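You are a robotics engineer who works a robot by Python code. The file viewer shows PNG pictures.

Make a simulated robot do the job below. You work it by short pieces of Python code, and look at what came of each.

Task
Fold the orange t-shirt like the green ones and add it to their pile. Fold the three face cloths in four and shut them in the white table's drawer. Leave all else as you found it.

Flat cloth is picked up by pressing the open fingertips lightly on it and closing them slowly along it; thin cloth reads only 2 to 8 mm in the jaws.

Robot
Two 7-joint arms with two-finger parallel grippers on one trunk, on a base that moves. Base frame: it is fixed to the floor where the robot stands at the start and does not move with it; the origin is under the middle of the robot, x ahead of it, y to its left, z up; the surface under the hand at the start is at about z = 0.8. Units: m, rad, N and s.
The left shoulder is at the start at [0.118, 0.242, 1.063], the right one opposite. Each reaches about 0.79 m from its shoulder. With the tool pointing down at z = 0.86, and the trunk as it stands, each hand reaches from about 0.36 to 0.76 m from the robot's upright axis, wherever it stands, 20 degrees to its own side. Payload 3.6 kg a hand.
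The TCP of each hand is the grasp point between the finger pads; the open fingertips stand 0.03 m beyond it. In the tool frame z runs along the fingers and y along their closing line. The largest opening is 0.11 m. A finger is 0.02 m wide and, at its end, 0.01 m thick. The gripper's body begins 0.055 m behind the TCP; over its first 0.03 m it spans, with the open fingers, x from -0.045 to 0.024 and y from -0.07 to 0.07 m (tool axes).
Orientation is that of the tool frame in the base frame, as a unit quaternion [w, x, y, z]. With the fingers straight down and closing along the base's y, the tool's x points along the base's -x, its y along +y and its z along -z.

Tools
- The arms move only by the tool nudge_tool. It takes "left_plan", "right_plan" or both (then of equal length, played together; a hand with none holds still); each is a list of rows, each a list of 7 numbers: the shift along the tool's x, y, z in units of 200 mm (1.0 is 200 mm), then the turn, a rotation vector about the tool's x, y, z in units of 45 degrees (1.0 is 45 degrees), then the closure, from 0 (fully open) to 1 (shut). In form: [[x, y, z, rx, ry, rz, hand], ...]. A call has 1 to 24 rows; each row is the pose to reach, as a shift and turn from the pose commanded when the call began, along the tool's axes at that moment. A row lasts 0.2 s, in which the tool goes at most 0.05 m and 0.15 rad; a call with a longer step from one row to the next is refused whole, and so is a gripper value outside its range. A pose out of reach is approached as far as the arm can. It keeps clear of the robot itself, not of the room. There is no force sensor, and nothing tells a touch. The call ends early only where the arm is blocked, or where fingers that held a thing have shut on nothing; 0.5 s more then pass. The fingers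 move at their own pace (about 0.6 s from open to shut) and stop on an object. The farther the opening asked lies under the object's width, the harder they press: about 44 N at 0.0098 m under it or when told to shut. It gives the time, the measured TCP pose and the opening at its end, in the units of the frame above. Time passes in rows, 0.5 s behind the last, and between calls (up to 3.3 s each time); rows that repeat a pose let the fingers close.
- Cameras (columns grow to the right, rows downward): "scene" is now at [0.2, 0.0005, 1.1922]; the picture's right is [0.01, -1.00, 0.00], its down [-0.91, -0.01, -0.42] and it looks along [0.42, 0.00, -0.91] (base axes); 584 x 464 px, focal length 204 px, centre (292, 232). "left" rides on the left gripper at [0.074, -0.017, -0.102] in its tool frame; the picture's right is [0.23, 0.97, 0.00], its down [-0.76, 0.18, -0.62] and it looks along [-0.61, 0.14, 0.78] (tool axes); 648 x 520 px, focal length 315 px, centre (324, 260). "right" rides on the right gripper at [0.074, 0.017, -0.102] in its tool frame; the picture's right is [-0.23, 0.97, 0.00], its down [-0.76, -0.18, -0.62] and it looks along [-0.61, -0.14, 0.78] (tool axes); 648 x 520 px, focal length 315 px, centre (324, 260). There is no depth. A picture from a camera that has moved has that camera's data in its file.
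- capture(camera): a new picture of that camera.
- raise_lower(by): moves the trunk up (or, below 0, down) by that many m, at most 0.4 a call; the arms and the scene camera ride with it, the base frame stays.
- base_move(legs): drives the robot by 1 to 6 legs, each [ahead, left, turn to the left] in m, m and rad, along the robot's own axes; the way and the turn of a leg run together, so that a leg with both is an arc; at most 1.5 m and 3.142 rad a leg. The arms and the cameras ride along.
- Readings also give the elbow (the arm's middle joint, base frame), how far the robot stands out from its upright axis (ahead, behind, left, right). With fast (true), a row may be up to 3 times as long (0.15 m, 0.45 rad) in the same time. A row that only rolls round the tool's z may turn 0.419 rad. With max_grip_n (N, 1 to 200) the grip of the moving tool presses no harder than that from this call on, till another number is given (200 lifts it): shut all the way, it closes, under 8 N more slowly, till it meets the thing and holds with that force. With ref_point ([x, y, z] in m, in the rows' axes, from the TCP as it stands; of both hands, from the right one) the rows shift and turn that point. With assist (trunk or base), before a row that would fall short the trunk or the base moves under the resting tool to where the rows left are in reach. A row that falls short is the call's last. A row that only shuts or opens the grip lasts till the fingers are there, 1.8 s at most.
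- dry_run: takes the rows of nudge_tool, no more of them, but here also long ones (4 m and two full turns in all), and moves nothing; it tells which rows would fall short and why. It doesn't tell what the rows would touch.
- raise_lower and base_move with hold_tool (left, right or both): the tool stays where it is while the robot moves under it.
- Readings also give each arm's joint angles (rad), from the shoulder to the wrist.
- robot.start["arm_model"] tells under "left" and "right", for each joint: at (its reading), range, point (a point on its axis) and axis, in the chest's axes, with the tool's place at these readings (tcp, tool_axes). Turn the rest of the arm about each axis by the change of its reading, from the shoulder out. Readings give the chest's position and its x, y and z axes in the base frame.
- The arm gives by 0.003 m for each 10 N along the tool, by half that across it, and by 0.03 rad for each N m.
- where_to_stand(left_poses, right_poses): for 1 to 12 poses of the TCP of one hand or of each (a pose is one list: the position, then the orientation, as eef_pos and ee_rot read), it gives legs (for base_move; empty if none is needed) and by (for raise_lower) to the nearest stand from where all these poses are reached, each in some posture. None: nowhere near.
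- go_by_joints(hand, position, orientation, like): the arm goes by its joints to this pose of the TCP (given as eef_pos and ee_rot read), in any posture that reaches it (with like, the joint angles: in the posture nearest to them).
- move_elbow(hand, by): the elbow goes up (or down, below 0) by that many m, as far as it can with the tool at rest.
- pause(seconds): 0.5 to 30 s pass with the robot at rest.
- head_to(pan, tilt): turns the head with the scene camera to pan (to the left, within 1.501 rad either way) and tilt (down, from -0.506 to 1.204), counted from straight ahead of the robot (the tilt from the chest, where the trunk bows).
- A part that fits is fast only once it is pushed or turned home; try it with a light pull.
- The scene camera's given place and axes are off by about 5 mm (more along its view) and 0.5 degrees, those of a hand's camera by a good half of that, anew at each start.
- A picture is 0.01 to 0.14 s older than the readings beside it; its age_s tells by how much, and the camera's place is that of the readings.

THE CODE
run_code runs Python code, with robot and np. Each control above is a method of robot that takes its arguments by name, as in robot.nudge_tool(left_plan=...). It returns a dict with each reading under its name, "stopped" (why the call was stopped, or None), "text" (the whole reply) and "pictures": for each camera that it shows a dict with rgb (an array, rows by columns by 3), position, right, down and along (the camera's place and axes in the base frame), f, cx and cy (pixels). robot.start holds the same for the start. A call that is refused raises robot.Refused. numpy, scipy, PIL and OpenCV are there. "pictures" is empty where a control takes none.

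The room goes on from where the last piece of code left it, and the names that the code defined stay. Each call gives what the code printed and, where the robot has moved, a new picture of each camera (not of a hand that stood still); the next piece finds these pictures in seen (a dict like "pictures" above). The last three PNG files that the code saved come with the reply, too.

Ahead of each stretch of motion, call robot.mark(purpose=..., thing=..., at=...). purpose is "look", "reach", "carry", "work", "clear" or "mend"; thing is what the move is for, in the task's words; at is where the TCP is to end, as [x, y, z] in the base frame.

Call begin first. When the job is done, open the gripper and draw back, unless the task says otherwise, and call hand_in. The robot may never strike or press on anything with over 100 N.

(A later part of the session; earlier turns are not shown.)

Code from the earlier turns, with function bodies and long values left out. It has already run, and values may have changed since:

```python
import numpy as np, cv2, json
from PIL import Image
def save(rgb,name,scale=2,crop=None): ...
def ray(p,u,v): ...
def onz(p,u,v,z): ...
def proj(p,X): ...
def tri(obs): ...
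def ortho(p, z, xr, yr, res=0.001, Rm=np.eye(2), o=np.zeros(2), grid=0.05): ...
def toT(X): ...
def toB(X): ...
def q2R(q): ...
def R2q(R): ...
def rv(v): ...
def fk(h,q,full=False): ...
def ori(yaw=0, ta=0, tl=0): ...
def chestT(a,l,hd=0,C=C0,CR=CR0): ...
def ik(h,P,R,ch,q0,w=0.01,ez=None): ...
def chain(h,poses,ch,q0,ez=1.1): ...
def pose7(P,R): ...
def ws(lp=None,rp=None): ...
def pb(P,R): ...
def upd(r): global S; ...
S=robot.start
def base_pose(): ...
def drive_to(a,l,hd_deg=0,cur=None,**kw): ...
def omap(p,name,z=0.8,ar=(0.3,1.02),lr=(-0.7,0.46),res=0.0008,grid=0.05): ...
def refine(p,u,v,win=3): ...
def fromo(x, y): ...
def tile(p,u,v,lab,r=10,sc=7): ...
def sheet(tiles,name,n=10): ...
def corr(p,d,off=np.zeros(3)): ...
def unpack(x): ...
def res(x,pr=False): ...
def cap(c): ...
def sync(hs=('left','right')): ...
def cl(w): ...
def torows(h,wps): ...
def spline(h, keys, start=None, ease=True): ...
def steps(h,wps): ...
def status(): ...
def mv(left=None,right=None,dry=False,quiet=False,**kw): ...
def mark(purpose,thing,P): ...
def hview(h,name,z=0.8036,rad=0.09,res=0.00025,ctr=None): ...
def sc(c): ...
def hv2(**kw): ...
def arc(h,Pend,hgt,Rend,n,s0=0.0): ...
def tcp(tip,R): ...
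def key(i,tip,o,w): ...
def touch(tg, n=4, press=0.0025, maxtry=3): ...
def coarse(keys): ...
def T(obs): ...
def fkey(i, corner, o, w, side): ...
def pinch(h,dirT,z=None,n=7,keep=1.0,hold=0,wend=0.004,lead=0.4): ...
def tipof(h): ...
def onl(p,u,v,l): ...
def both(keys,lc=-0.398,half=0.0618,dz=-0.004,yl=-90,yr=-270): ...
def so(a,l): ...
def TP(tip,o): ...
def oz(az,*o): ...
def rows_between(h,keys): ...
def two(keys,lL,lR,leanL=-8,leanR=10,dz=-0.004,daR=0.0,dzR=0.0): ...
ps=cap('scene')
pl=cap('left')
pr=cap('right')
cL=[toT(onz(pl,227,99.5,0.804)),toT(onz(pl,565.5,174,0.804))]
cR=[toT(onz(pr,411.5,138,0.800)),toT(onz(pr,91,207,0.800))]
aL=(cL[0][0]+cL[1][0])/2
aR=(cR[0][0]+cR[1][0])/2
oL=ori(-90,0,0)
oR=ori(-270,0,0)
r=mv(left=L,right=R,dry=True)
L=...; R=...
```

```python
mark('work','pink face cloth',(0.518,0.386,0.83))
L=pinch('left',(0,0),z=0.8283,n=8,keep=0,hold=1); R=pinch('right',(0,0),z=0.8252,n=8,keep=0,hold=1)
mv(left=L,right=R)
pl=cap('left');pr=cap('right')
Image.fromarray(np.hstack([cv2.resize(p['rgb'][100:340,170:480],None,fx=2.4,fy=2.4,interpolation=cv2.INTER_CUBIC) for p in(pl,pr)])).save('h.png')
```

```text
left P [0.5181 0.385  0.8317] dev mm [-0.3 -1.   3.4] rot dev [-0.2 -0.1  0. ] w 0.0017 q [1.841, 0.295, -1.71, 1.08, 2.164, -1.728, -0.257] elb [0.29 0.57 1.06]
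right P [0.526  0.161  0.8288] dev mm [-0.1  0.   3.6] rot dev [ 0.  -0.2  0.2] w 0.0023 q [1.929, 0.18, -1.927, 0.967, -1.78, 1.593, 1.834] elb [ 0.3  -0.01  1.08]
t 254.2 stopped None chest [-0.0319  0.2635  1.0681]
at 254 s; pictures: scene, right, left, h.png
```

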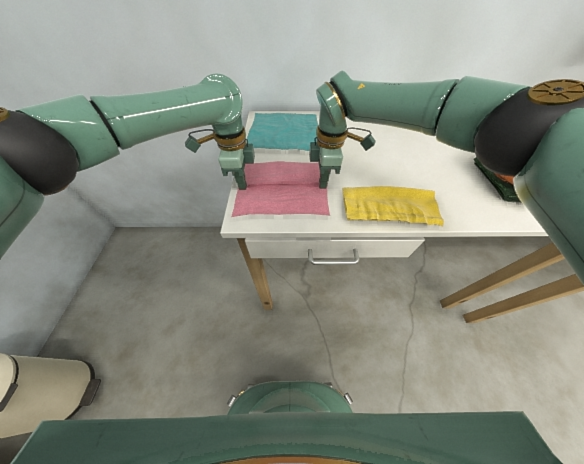

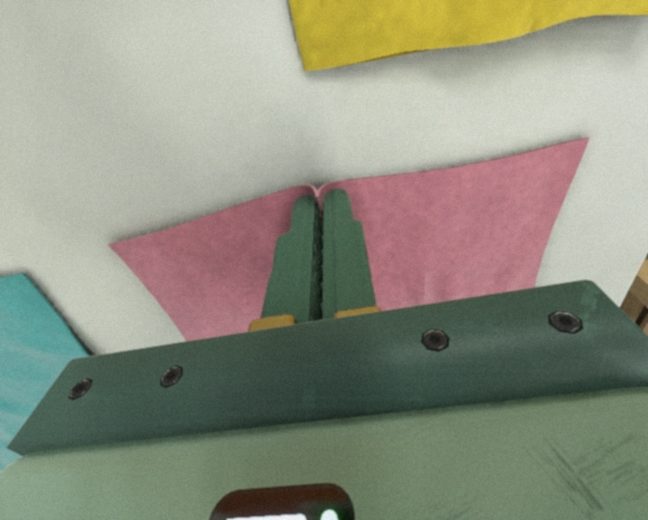

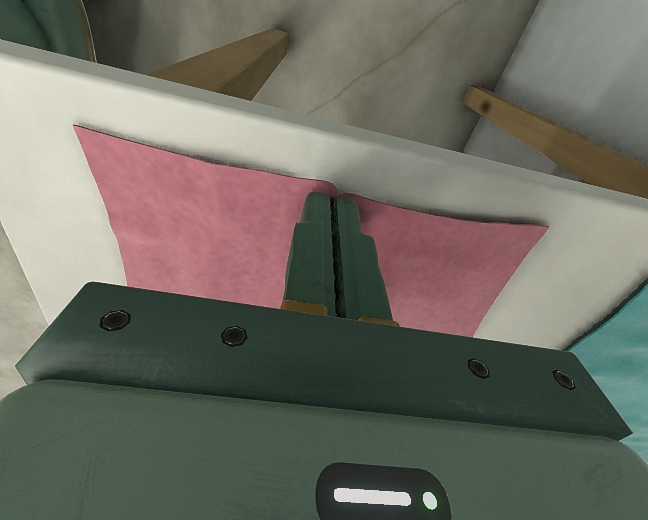

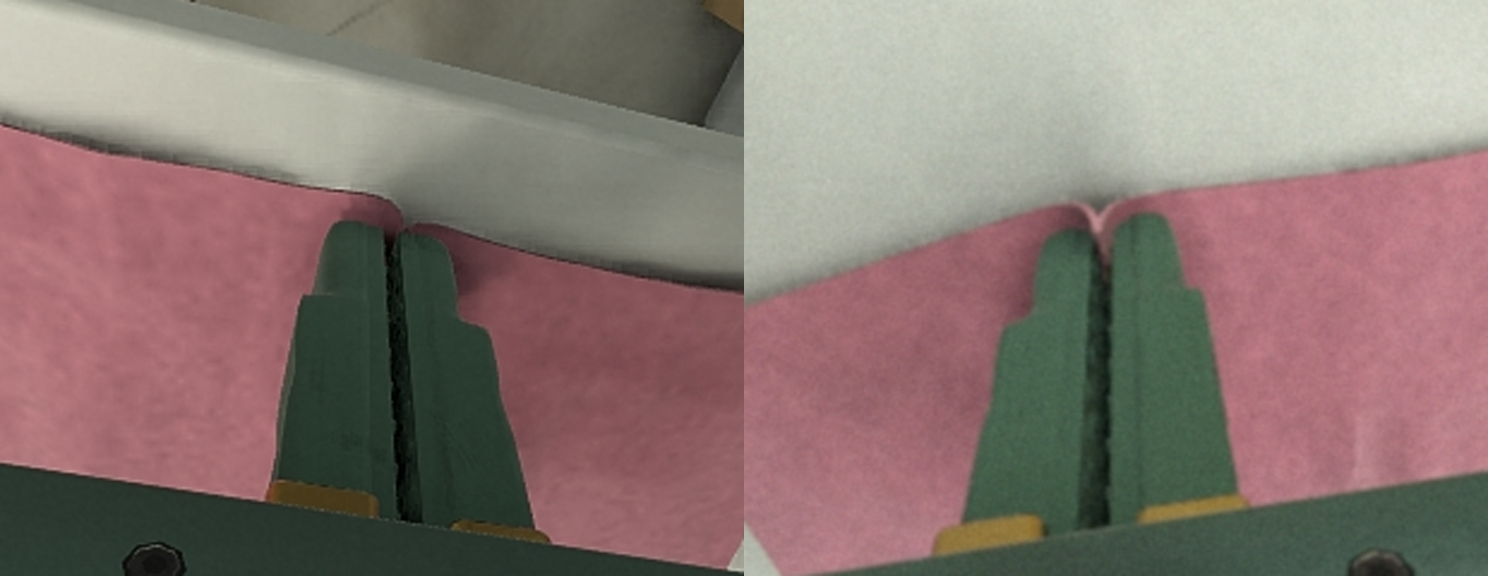

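```python
mark('work','pink face cloth',(0.545,0.386,0.96))
L,R=two([(4,0.524,0.865,4,0),(9,0.545,0.932,10,0)],0.387,0.160,leanL=-2,leanR=2,daR=0.006)
r=mv(left=L,right=R,dry=True)
if 'every row is in reach' in r['text']:
    mv(left=L,right=R)
    ps=cap('scene');save(ps['rgb'],'s.png',5,(190,80,390,250))
```

```text
left 9 max step [0.02  0.021]
right 9 max step [0.02  0.021]
every row is in reach
left P [0.5401 0.3871 0.9616] dev mm [ 0.3 -1.   0.1] rot dev [ 0.  -0.  -0.2] w 0.0013 q [2.058, 0.339, -1.656, 1.14, 2.22, -1.801, -0.208] elb [0.29 0.58 1.12]
right P [0.5461 0.1589 0.9575] dev mm [ 0.3 -0.  -0. ] rot dev [0.1 0.2 0.1] w 0.0023 q [2.15, 0.241, -1.871, 1.054, -1.792, 1.648, 1.841] elb [ 0.28 -0.03  1.15]
t 256.5 stopped None chest [-0.0309  0.2636  1.0681]
at 257 s; pictures: scene, right, left, s.png
```

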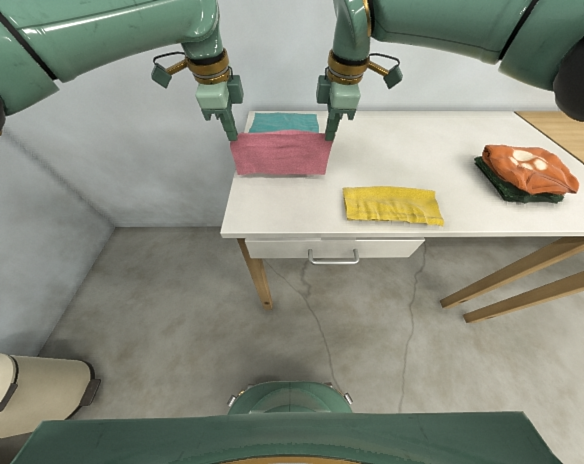

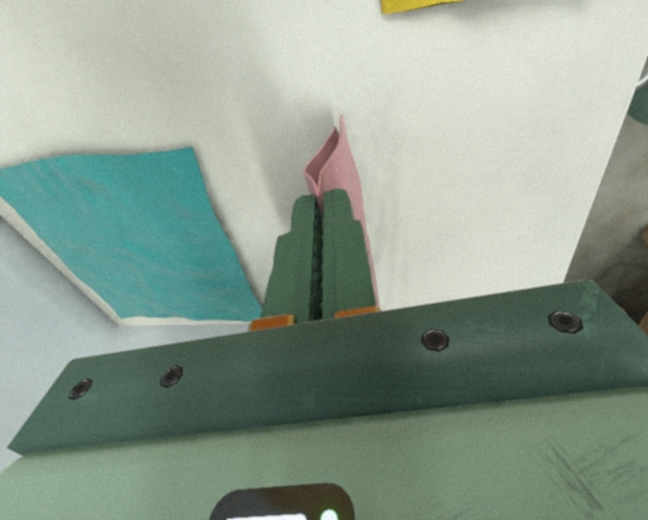

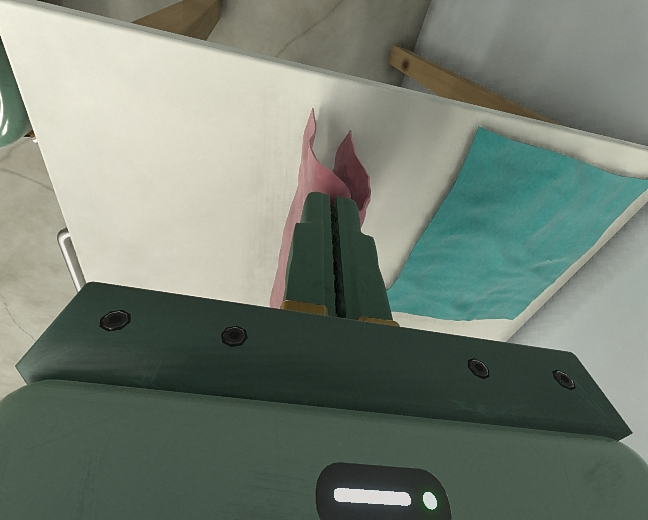

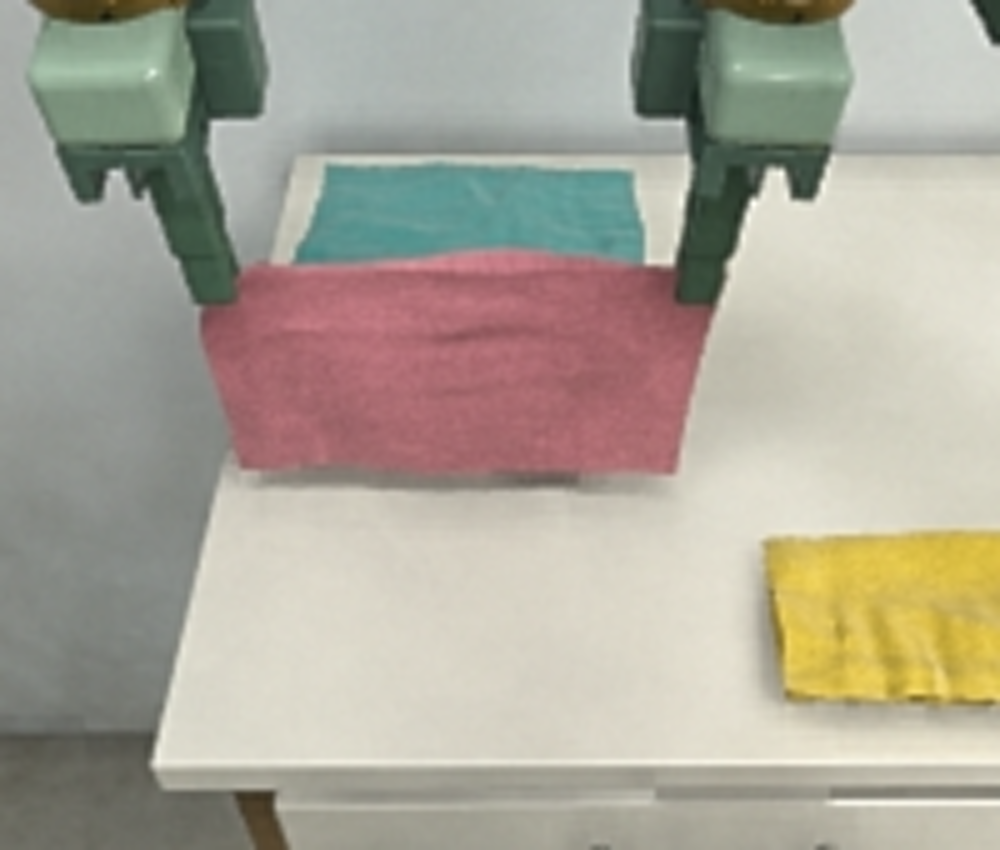

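```python
mark('work','pink face cloth',(0.385,0.386,0.84))
L,R=two([(3,0.533,0.909,14,0),(5,0.508,0.895,18,0),(9,0.448,0.853,27,0),(13,0.40,0.813,34,0)],0.387,0.160,leanL=-2,leanR=2,daR=0.004)
r=mv(left=L,right=R,dry=True)
if 'every row is in reach' in r['text']:
    mv(left=L,right=R)
    ps=cap('scene');omap(ps,'m.png',z=0.804,ar=(0.32,0.62),lr=(0.05,0.5),res=0.0005)
```

```text
left 13 max step [0.02  0.039]
right 13 max step [0.02  0.039]
every row is in reach
left P [0.3832 0.3867 0.8379] dev mm [-0.1 -1.3  0. ] rot dev [0.  0.1 0.1] w 0.0013 q [1.908, 0.649, -1.888, 2.229, 1.302, -1.602, 0.649] elb [0.25 0.67 1.07]
right P [0.3873 0.1592 0.8337] dev mm [ 0.1  0.1 -0.2] rot dev [-0.1  0.2  0.1] w 0.0023 q [2.021, 0.534, -2.019, 2.178, -2.712, 1.489, 2.979] elb [ 0.27 -0.12  1.1 ]
t 259.8 stopped None chest [-0.0316  0.2638  1.0693]
at 260 s; pictures: scene, right, left, m.png
```

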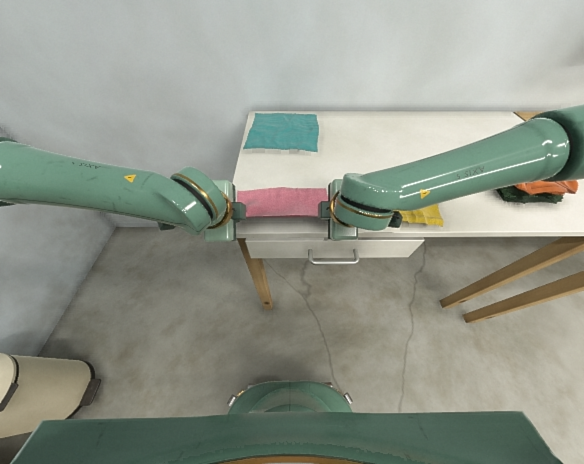

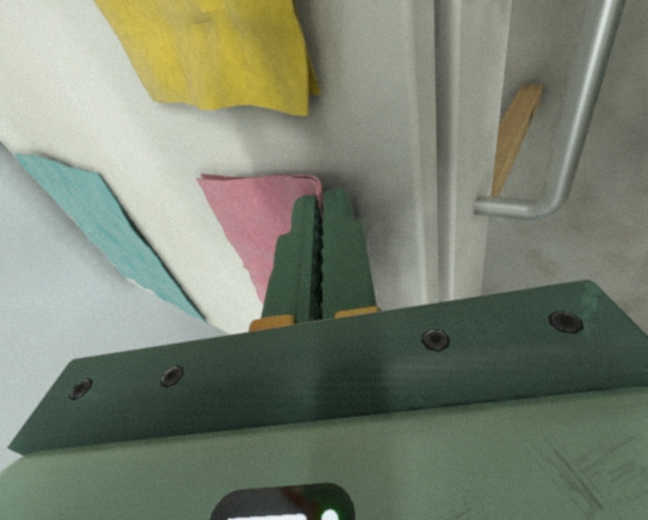

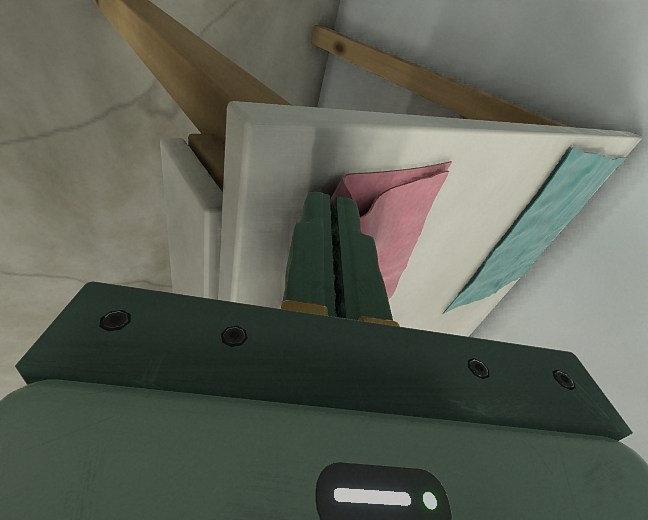

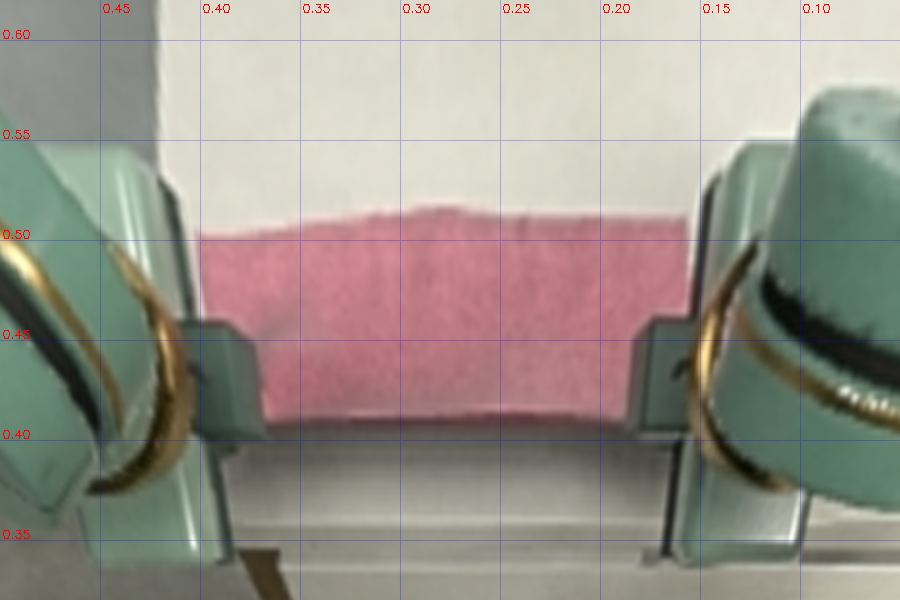

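```python
mark('clear','pink face cloth',(0.49,0.386,0.92))
L,R=two([(2,0.398,0.816,30,0.016),(5,0.374,0.823,22,0.02),(8,0.375,0.865,15,0.03),(14,0.49,0.885,6,0.036)],0.387,0.160,leanL=-2,leanR=2,daR=0.003)
r=mv(left=L,right=R,dry=True)
if 'every row is in reach' in r['text']:
    mv(left=L,right=R)
    ps=cap('scene');omap(ps,'m.png',z=0.804,ar=(0.32,0.62),lr=(-0.2,0.5),res=0.0006)
    hv2(z=0.804,rad=0.11,res=0.0003,ctr=None)
```

```text
left 14 max step [0.027 0.047]
right 14 max step [0.027 0.047]
every row is in reach
left P [0.4865 0.3877 0.9146] dev mm [-0.4 -0.4 -0.2] rot dev [-0.1 -0.1 -0.1] w 0.0356 q [2.028, 0.452, -1.714, 1.428, 2.203, -1.731, -0.07] elb [0.28 0.61 1.11]
right P [0.4898 0.1582 0.9105] dev mm [-0.1 -0.8 -0.3] rot dev [-0.  -0.1  0. ] w 0.0363 q [2.098, 0.37, -1.847, 1.375, -1.854, 1.614, 2.053] elb [ 0.28 -0.07  1.13]
t 263.1 stopped None chest [-0.031   0.2635  1.0678]
at 263 s; pictures: scene, right, left, m.png, h.png
```

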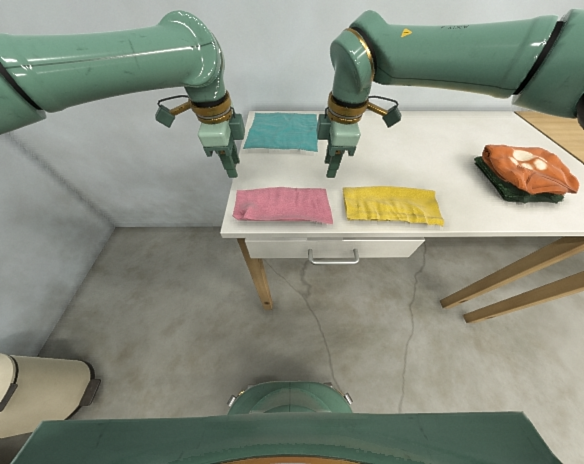

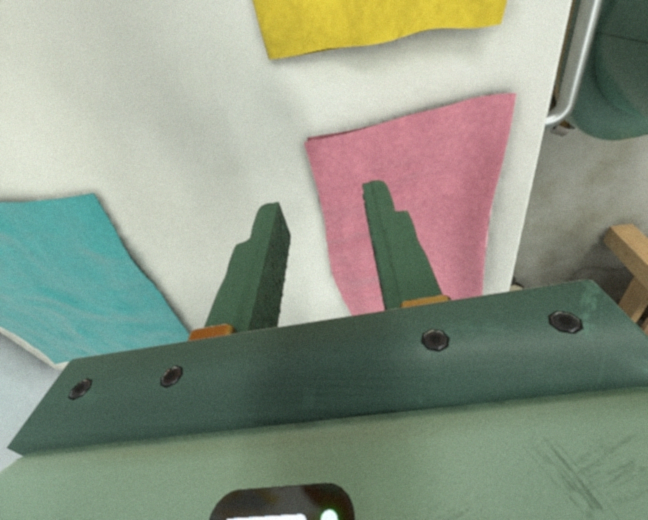

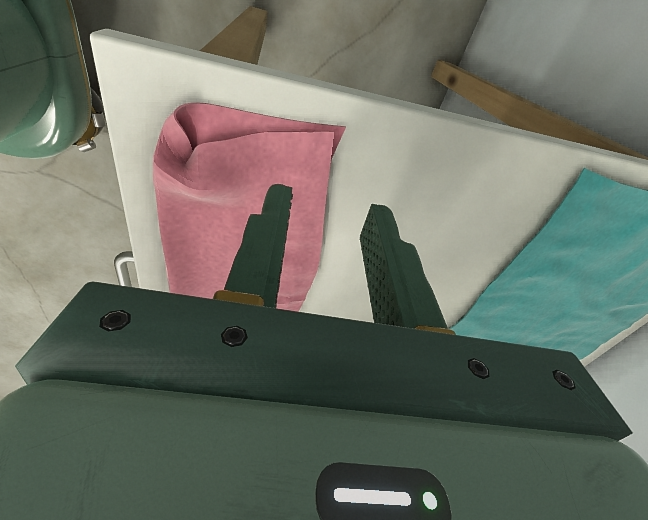

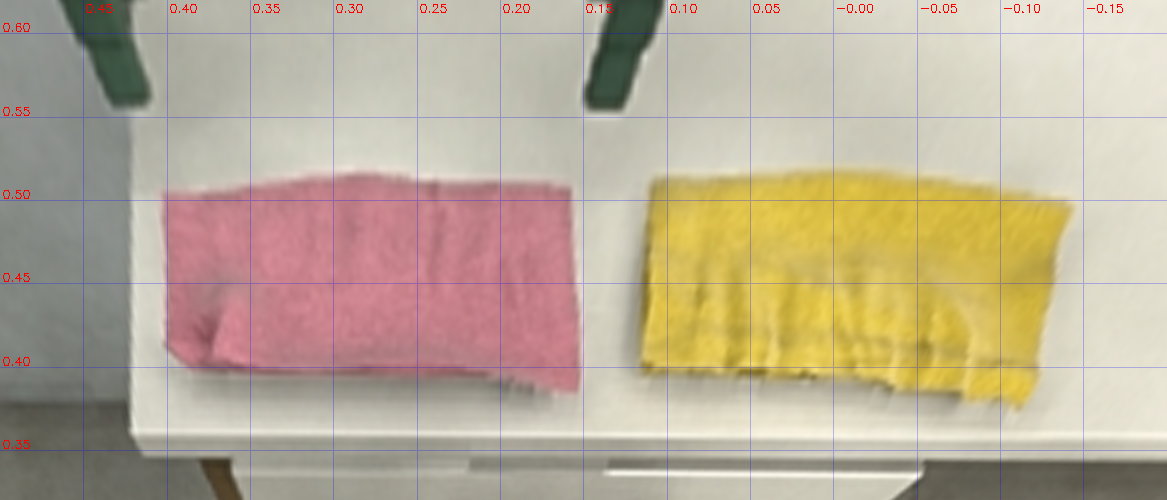

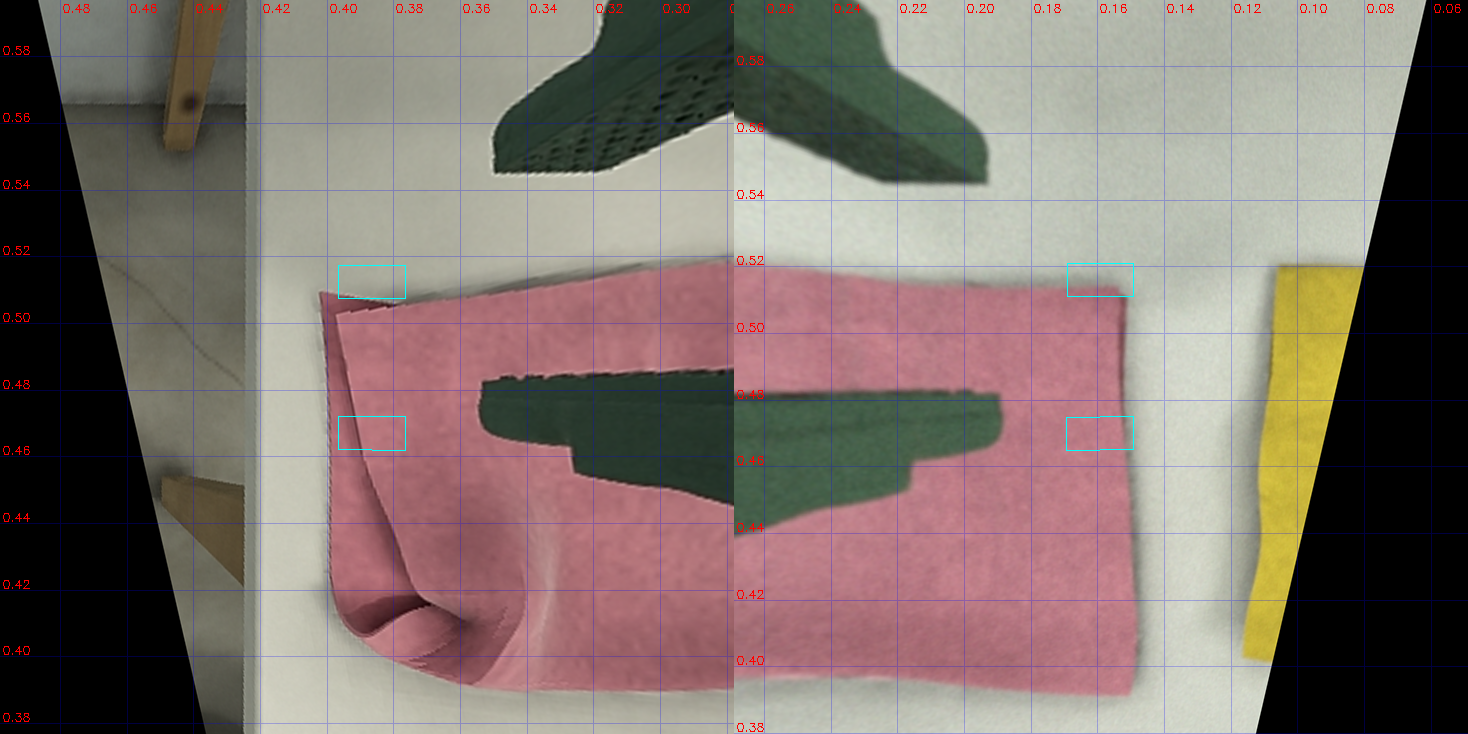

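```python
pl=cap('left');save(pl['rgb'],'l.png',7,(135,85,285,225));ps=cap('scene');save(ps['rgb'],'s.png',14,(222,178,292,232))
print(T([(pl,174,113),(ps,233,215)]))
```

```text
(array([0.4077, 0.3953, 0.8144]), [array([-1.9, -3.2]), array([ 0.6, -0.4])])
at 263 s; pictures: l.png, s.png
```

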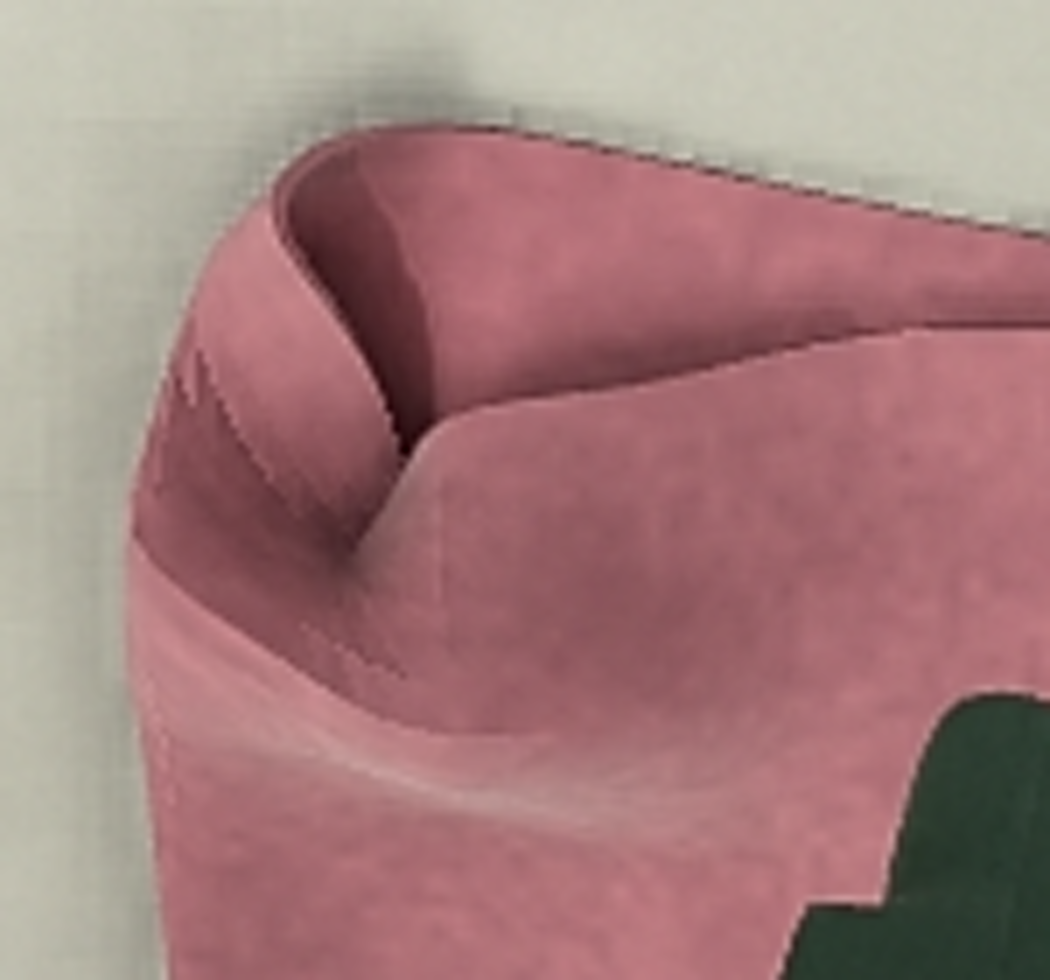

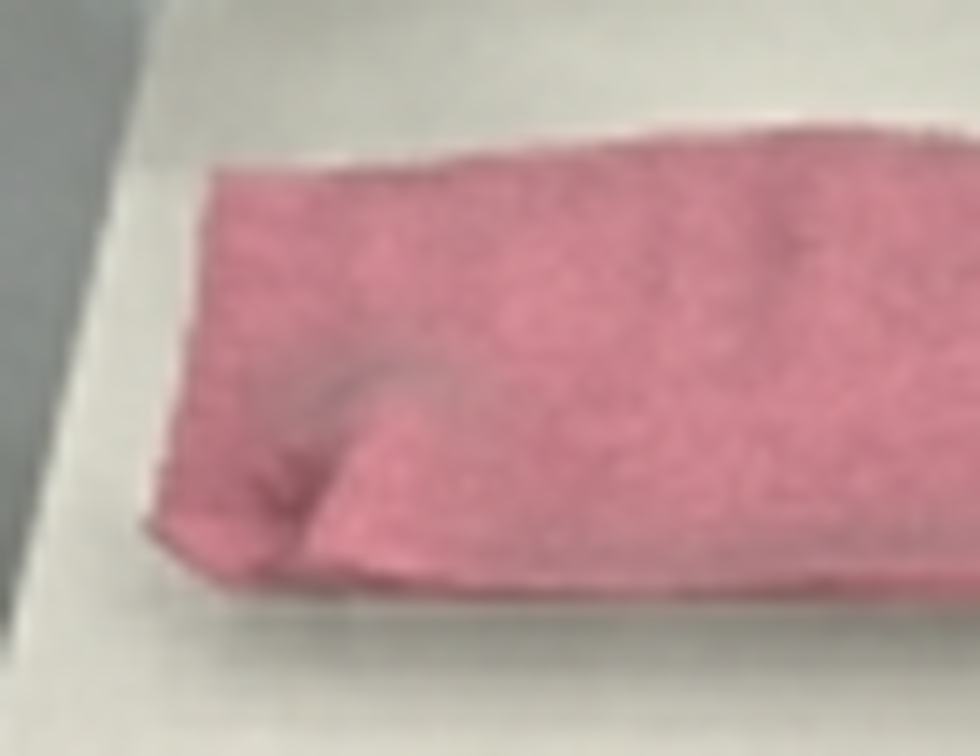

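```python
pl=cap('left');pr=cap('right')
save(pl['rgb'],'l.png',4,(0,0,160,200))
ax=toT(list(S['robot x, y, heading'][:2])+[0]);print(ax)
for u,v in[(58,40),(60,80),(90,100)]:
    for z in(0.9,0.8,0.73,0.6,0.4,0.2):
        print((u,v),z,np.round(toT(onz(pl,u,v,z))-ax,3))
```

```text
[-0.1302  0.2646  0.    ]
(58, 40) 0.9 [0.533 0.173 0.9  ]
(58, 40) 0.8 [0.481 0.149 0.8  ]
(58, 40) 0.73 [0.446 0.133 0.73 ]
(58, 40) 0.6 [0.379 0.102 0.6  ]
(58, 40) 0.4 [0.277 0.054 0.4  ]
(58, 40) 0.2 [0.175 0.007 0.2  ]
(60, 80) 0.9 [0.53  0.163 0.9  ]
(60, 80) 0.8 [0.477 0.13  0.8  ]
(60, 80) 0.73 [0.44  0.107 0.73 ]
(60, 80) 0.6 [0.371 0.064 0.6  ]
(60, 80) 0.4 [ 0.265 -0.003  0.4  ]
(60, 80) 0.2 [ 0.158 -0.069  0.2  ]
(90, 100) 0.9 [0.537 0.159 0.9  ]
(90, 100) 0.8 [0.49  0.122 0.8  ]
(90, 100) 0.73 [0.457 0.096 0.73 ]
(90, 100) 0.6 [0.396 0.049 0.6  ]
(90, 100) 0.4 [ 0.302 -0.025  0.4  ]
(90, 100) 0.2 [ 0.208 -0.099  0.2  ]
at 263 s; pictures: l.png
```

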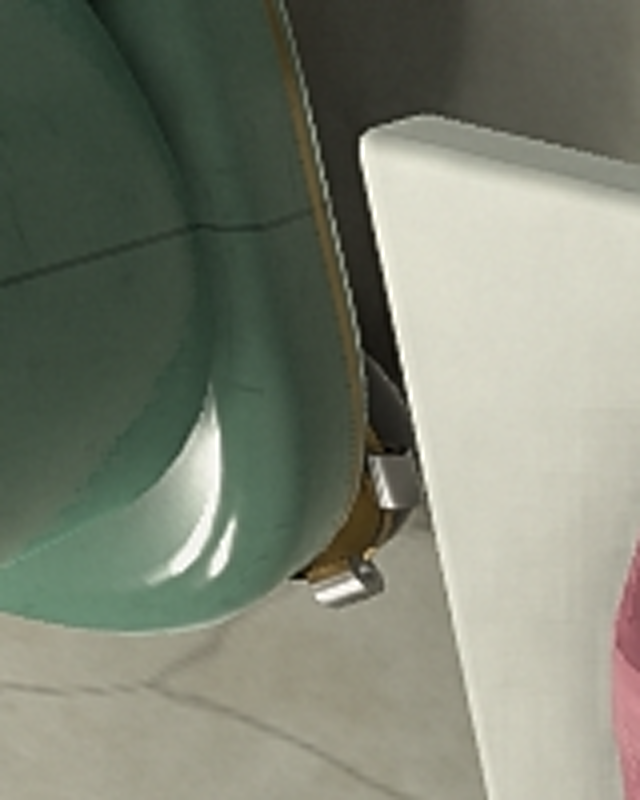

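```python
qL=S['left_joint angles'];qR=S['right_joint angles']
for a0 in(0.115,0.125,0.135):
    ch=chestT(a0,0.28)
    chain('left',[((0.829,0.388,0.83),(-90,0,-3))],ch,qL,ez=1.03)
    chain('right',[((0.815,0.165,0.826),(-270,0,3))],ch,qR,ez=1.03)
for d in(0.68,0.69,0.70,0.71):
    L=spline('left',[key(12,(-0.13+d,0.372,0.80),(-90,0,-3),0.036)]);R=spline('right',[key(12,(-0.13+d,0.15,0.796),(-270,0,3),0.036)])
    print(d);r=mv(left=L,right=R,dry=True)
```

```text
left (0.829, 0.388, 0.83) (-90, 0, -3) [ 1.78 -0.11 -1.65  0.2   2.22 -1.76 -0.73] err 0.004 1.1 [0.54 0.46 1.04]
right (0.815, 0.165, 0.826) (-270, 0, 3) [ 1.81  0.04 -1.75  0.5  -1.9   1.71  1.5 ] err 0.000 0.0 [0.55 0.05 1.05]
left (0.829, 0.388, 0.83) (-90, 0, -3) [ 1.78 -0.03 -1.6   0.37  2.18 -1.78 -0.62] err 0.000 0.0 [0.55 0.48 1.04]
right (0.815, 0.165, 0.826) (-270, 0, 3) [ 1.81  0.12 -1.7   0.67 -1.97  1.71  1.59] err 0.000 0.0 [0.56 0.03 1.05]
left (0.829, 0.388, 0.83) (-90, 0, -3) [ 1.77  0.07 -1.56  0.59  2.13 -1.79 -0.5 ] err 0.000 0.0 [0.57 0.52 1.04]
right (0.815, 0.165, 0.826) (-270, 0, 3) [ 1.8   0.17 -1.68  0.79 -2.    1.72  1.66] err 0.000 0.0 [0.56 0.01 1.05]
0.68
left 12 max step [0.012 0.009]
right 12 max step [0.012 0.009]
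every row is in reach
0.69
left 12 max step [0.012 0.009]
right 12 max step [0.012 0.009]
every row is in reach
0.7
left 12 max step [0.013 0.009]
right 12 max step [0.013 0.009]
every row is in reach
0.71
left 12 max step [0.014 0.009]
right 12 max step [0.014 0.009]
every row is in reach
at 263 s; pictures: scene
```

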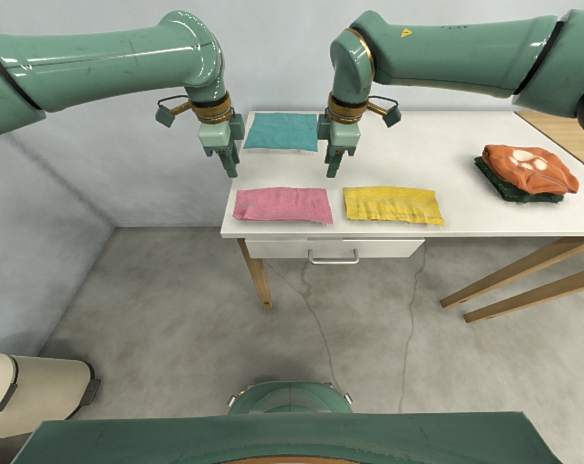

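```python
mark('reach','teal face cloth',(0.75,0.40,0.91))
drive_to(0.128,0.285,0); sync(); status()
ps=cap('scene'); omap(ps,'m.png',z=0.802,ar=(0.6,1.0),lr=(0.05,0.5),res=0.0005); pl=cap('left');pr=cap('right')
Image.fromarray(np.hstack([pl['rgb'],pr['rgb']])).resize((1944,780)).save('h.png')
```

```text
stopped None pos [0.1258 0.2832 0.    ] hd -0.25996550421251435
left P [0.7425 0.4055 0.9143] dev mm [0. 0. 0.] rot dev [0. 0. 0.] w 0.0356 q [2.028, 0.452, -1.714, 1.429, 2.201, -1.73, -0.07] elb [0.53 0.63 1.11]
right P [0.7453 0.1768 0.9101] dev mm [0. 0. 0.] rot dev [0. 0. 0.] w 0.0363 q [2.1, 0.37, -1.845, 1.377, -1.855, 1.614, 2.054] elb [ 0.53 -0.05  1.13]
t 268.3 stopped None chest [0.2249 0.2824 1.0677]
at 268 s; pictures: scene, right, left, m.png, h.png
```

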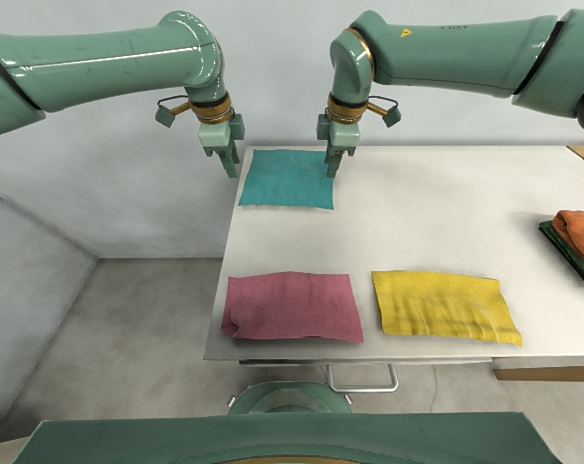

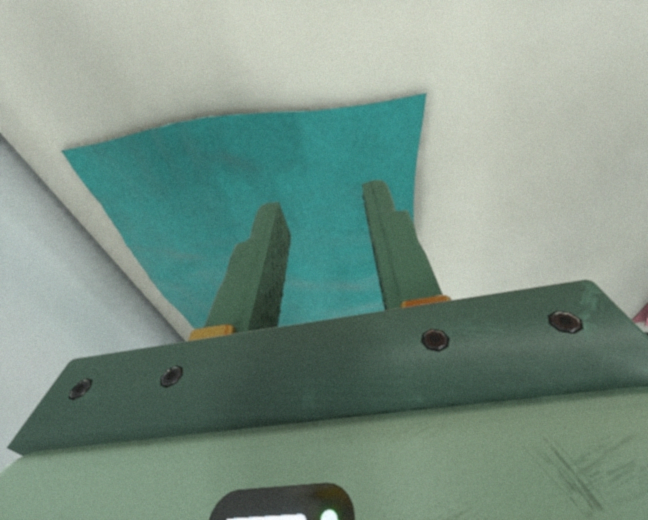

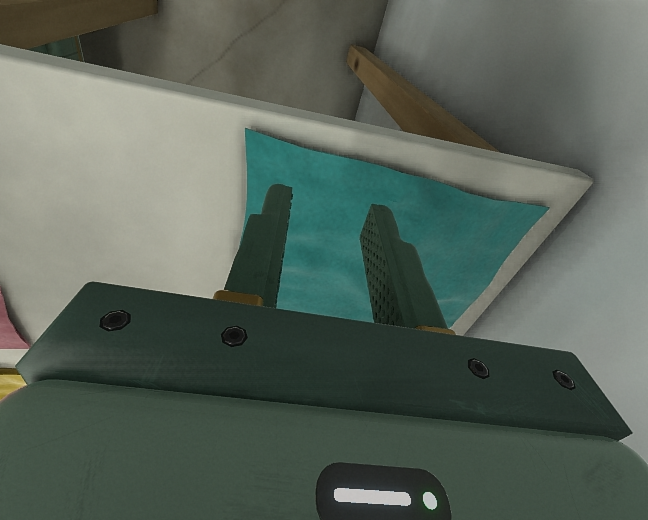

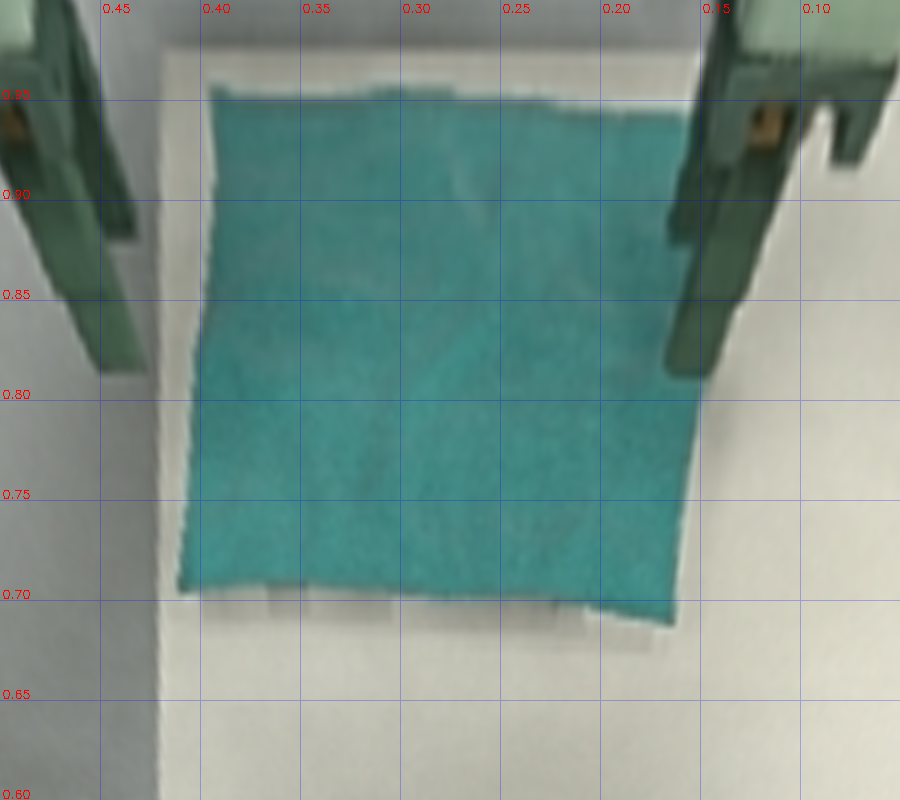

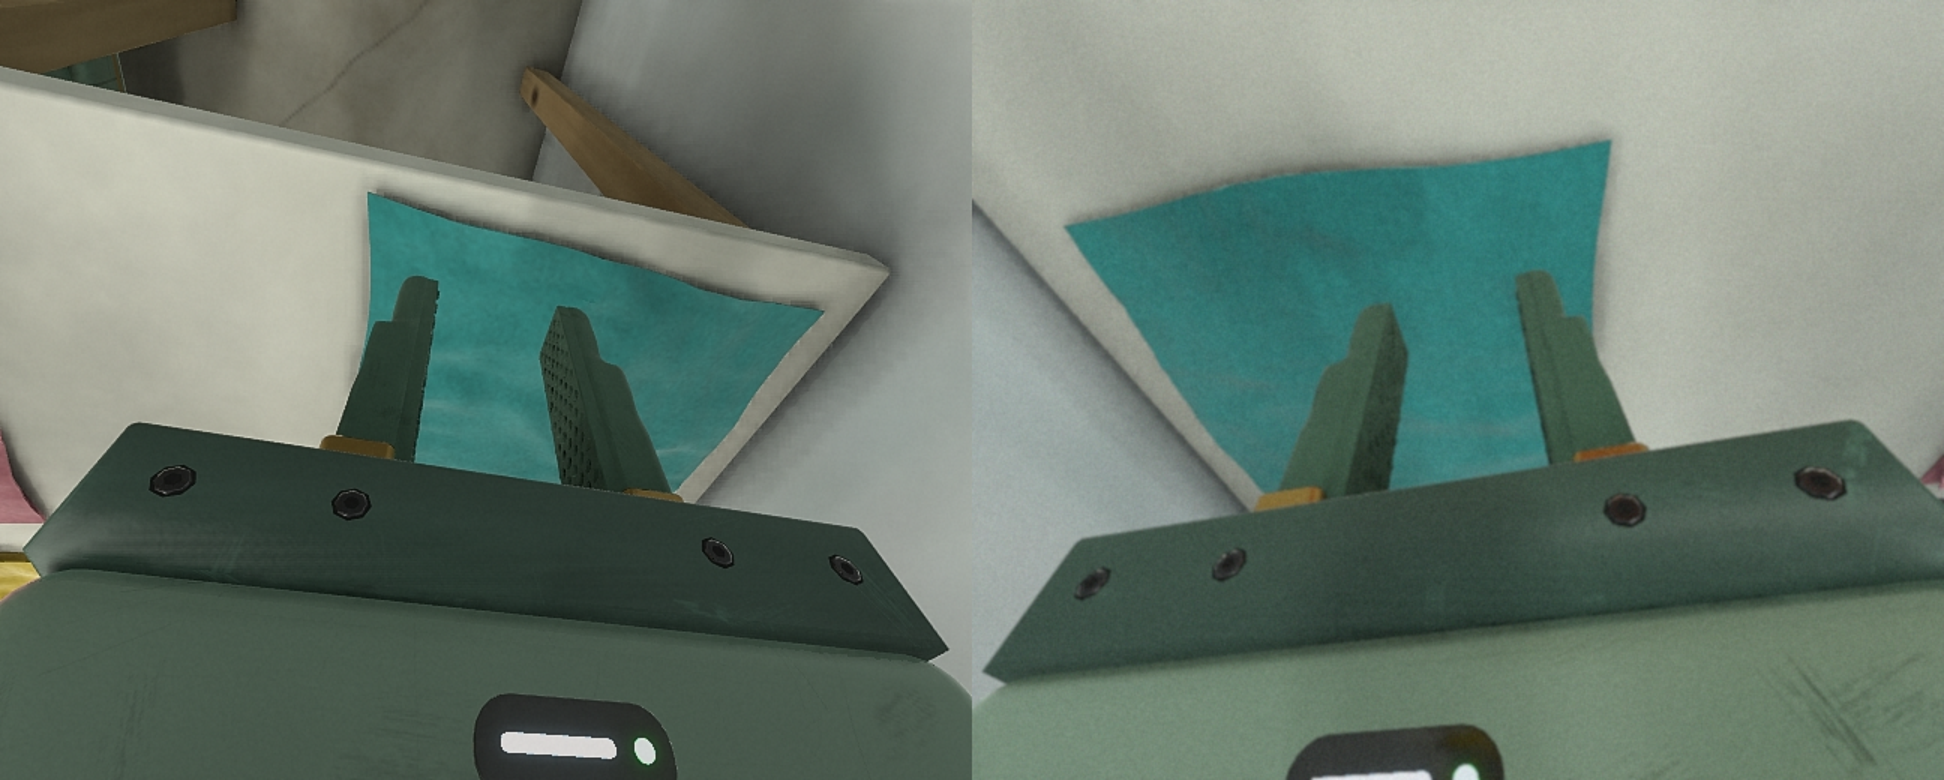

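```python
cL=[toT(onz(pl,245.7,128,0.804)),toT(onz(pl,549.5,207,0.804))]
cR=[toT(onz(pr,426,93.5,0.800)),toT(onz(pr,61.5,151,0.800))]
print(cL,cR)
mL=(cL[0]+cL[1])/2; mR=(cR[0]+cR[1])/2; print(mL,mR, toT(onz(pl,397,170,0.804)),toT(onz(pr,240,113.5,0.8)))
aL=mL[0]; aR=mR[0]+0.001; lL=0.389; lR=0.156
mark('reach','teal face cloth',(aL,lL,0.83))
oL=ori(-93.5,0,0);oR=ori(-273.5,0,0)
L=spline('left',[key(4,(aL-0.014,lL+0.002,0.84),oL,0.04),key(7,(aL,lL,0.806),oL,0.04)])
R=spline('right',[key(4,(aR-0.014,lR+0.002,0.836),oR,0.04),key(7,(aR,lR,0.802),oR,0.04)])
L+=spline('left',[key(2,(aL,lL,0.7985),oL,0.04)],start=L[-1]); R+=spline('right',[key(2,(aR,lR,0.7955),oR,0.04)],start=R[-1])
r=mv(left=L,right=R,dry=True)
if 'every row is in reach' in r['text']:
    mv(left=L,right=R)
    hv2(z=0.802,rad=0.14,res=0.0004)
```

```text
[array([0.7033, 0.4078, 0.804 ]), array([0.953 , 0.3904, 0.804 ])] [array([0.6937, 0.1602, 0.8   ]), array([0.9457, 0.145 , 0.8   ])]
[0.8281 0.3991 0.804 ] [0.8197 0.1526 0.8   ] [0.81   0.3985 0.804 ] [0.8053 0.148  0.8   ]
left 9 max step [0.026 0.032]
right 9 max step [0.024 0.032]
every row is in reach
left P [0.8268 0.3892 0.8316] dev mm [-1.3  0.2  3.1] rot dev [-0.1 -0.1 -0.1] w 0.0386 q [1.791, -0.038, -1.644, 0.382, 2.178, -1.798, -0.648] elb [0.55 0.48 1.04]
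right P [0.82   0.1559 0.8296] dev mm [-0.7 -0.1  4.1] rot dev [-0.  -0.3 -0.1] w 0.0393 q [1.871, 0.068, -1.918, 0.597, -1.777, 1.67, 1.621] elb [0.55 0.05 1.06]
t 270.4 stopped None chest [0.223  0.2825 1.0681]
at 270 s; pictures: scene, right, left, h.png
```

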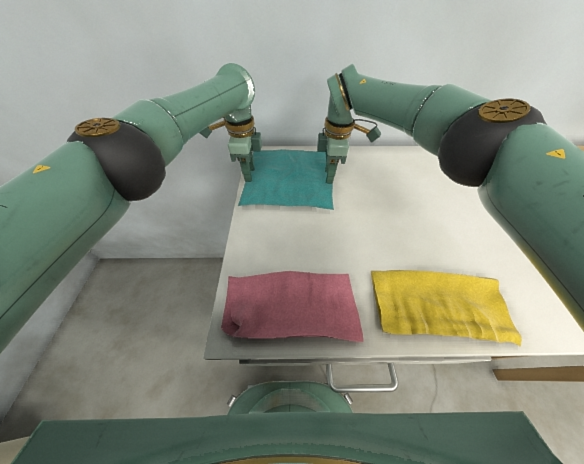

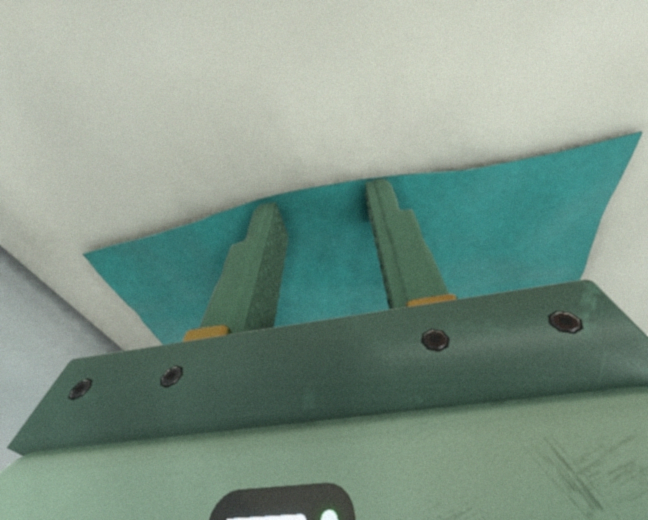

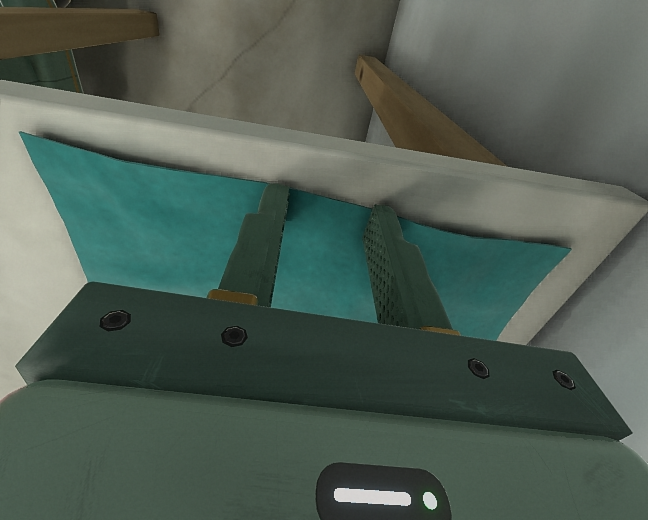

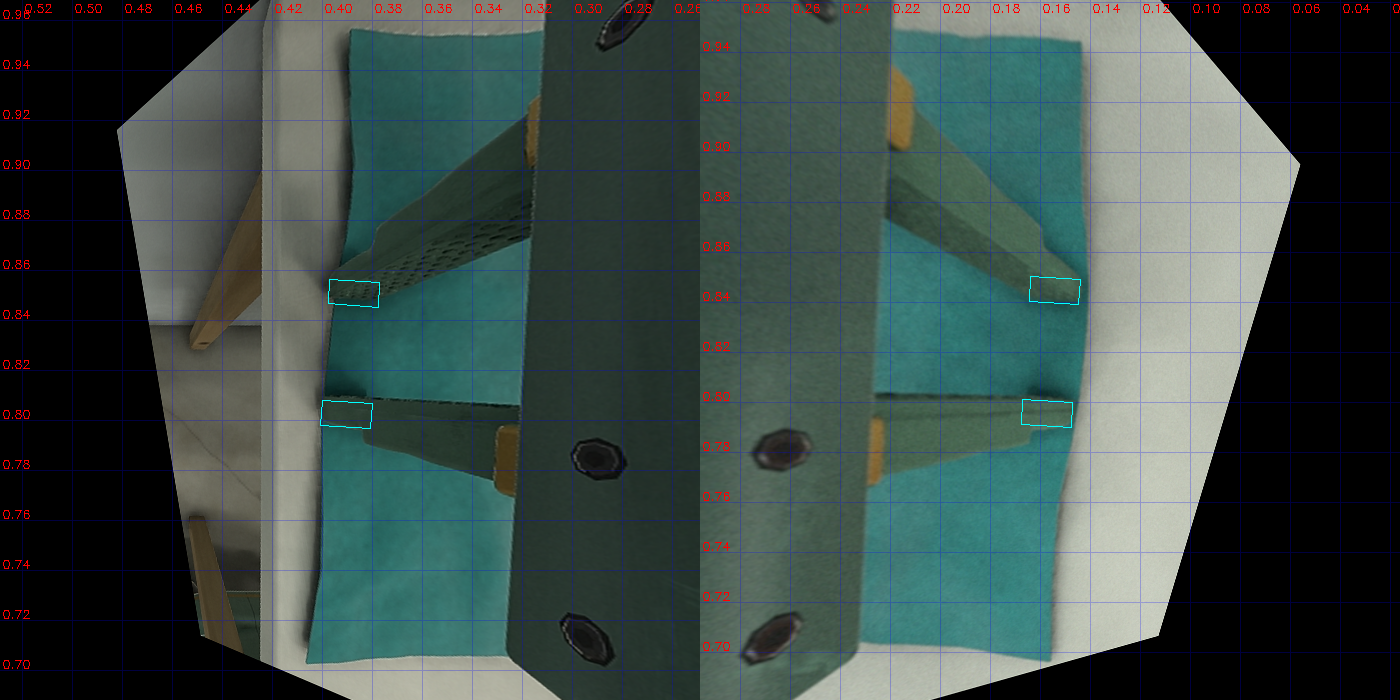

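```python
mark('work','teal face cloth',(0.79,0.389,0.96))
L=pinch('left',(0,0),z=0.8282,n=4,keep=0); R=pinch('right',(0,0),z=0.8258,n=4,keep=0)
mv(left=L,right=R)
pl=cap('left');pr=cap('right')
Image.fromarray(np.hstack([cv2.resize(p['rgb'][100:340,170:480],None,fx=2.4,fy=2.4,interpolation=cv2.INTER_CUBIC) for p in(pl,pr)])).save('h.png')
if min(S['left_grip_width'],S['right_grip_width'])>0.0012:
    L=spline('left',[key(4,(0.82,0.390,0.865),(-92,5,-1),0),key(9,(0.80,0.392,0.935),(-90,12,-2),0)])
    R=spline('right',[key(4,(0.816,0.156,0.861),(-272,5,1),0),key(9,(0.803,0.158,0.931),(-270,12,2),0)])
    r=mv(left=L,right=R,dry=True)
    if 'every row is in reach' in r['text']: mv(left=L,right=R)
```

```text
left P [0.8274 0.389  0.8316] dev mm [-0.7 -0.   3.4] rot dev [ 0.1  0.2 -0.2] w 0.0026 q [1.789, -0.063, -1.641, 0.333, 2.18, -1.808, -0.668] elb [0.55 0.47 1.04]
right P [0.8199 0.1562 0.8295] dev mm [-0.8  0.2  3.7] rot dev [-0.  -0.3 -0.1] w 0.0026 q [1.873, 0.07, -1.918, 0.6, -1.777, 1.672, 1.625] elb [0.55 0.05 1.06]
t 277.1 stopped None chest [0.2233 0.2826 1.0678]
left 9 max step [0.02  0.026]
right 9 max step [0.02  0.026]
every row is in reach
left P [0.7935 0.3931 0.9642] dev mm [-0.3  0.1 -0.1] rot dev [-0.1  0.3 -0.1] w 0.0026 q [2.068, 0.328, -1.66, 1.171, 2.19, -1.775, -0.175] elb [0.54 0.6  1.13]
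right P [0.7962 0.1578 0.961 ] dev mm [-0.5  0.8  0.7] rot dev [-0.1  0.1 -0.1] w 0.0026 q [2.161, 0.325, -1.848, 1.166, -1.845, 1.63, 1.888] elb [ 0.53 -0.03  1.15]
t 279.4 stopped None chest [0.2246 0.2827 1.068 ]
at 279 s; pictures: scene, right, left, h.png
```

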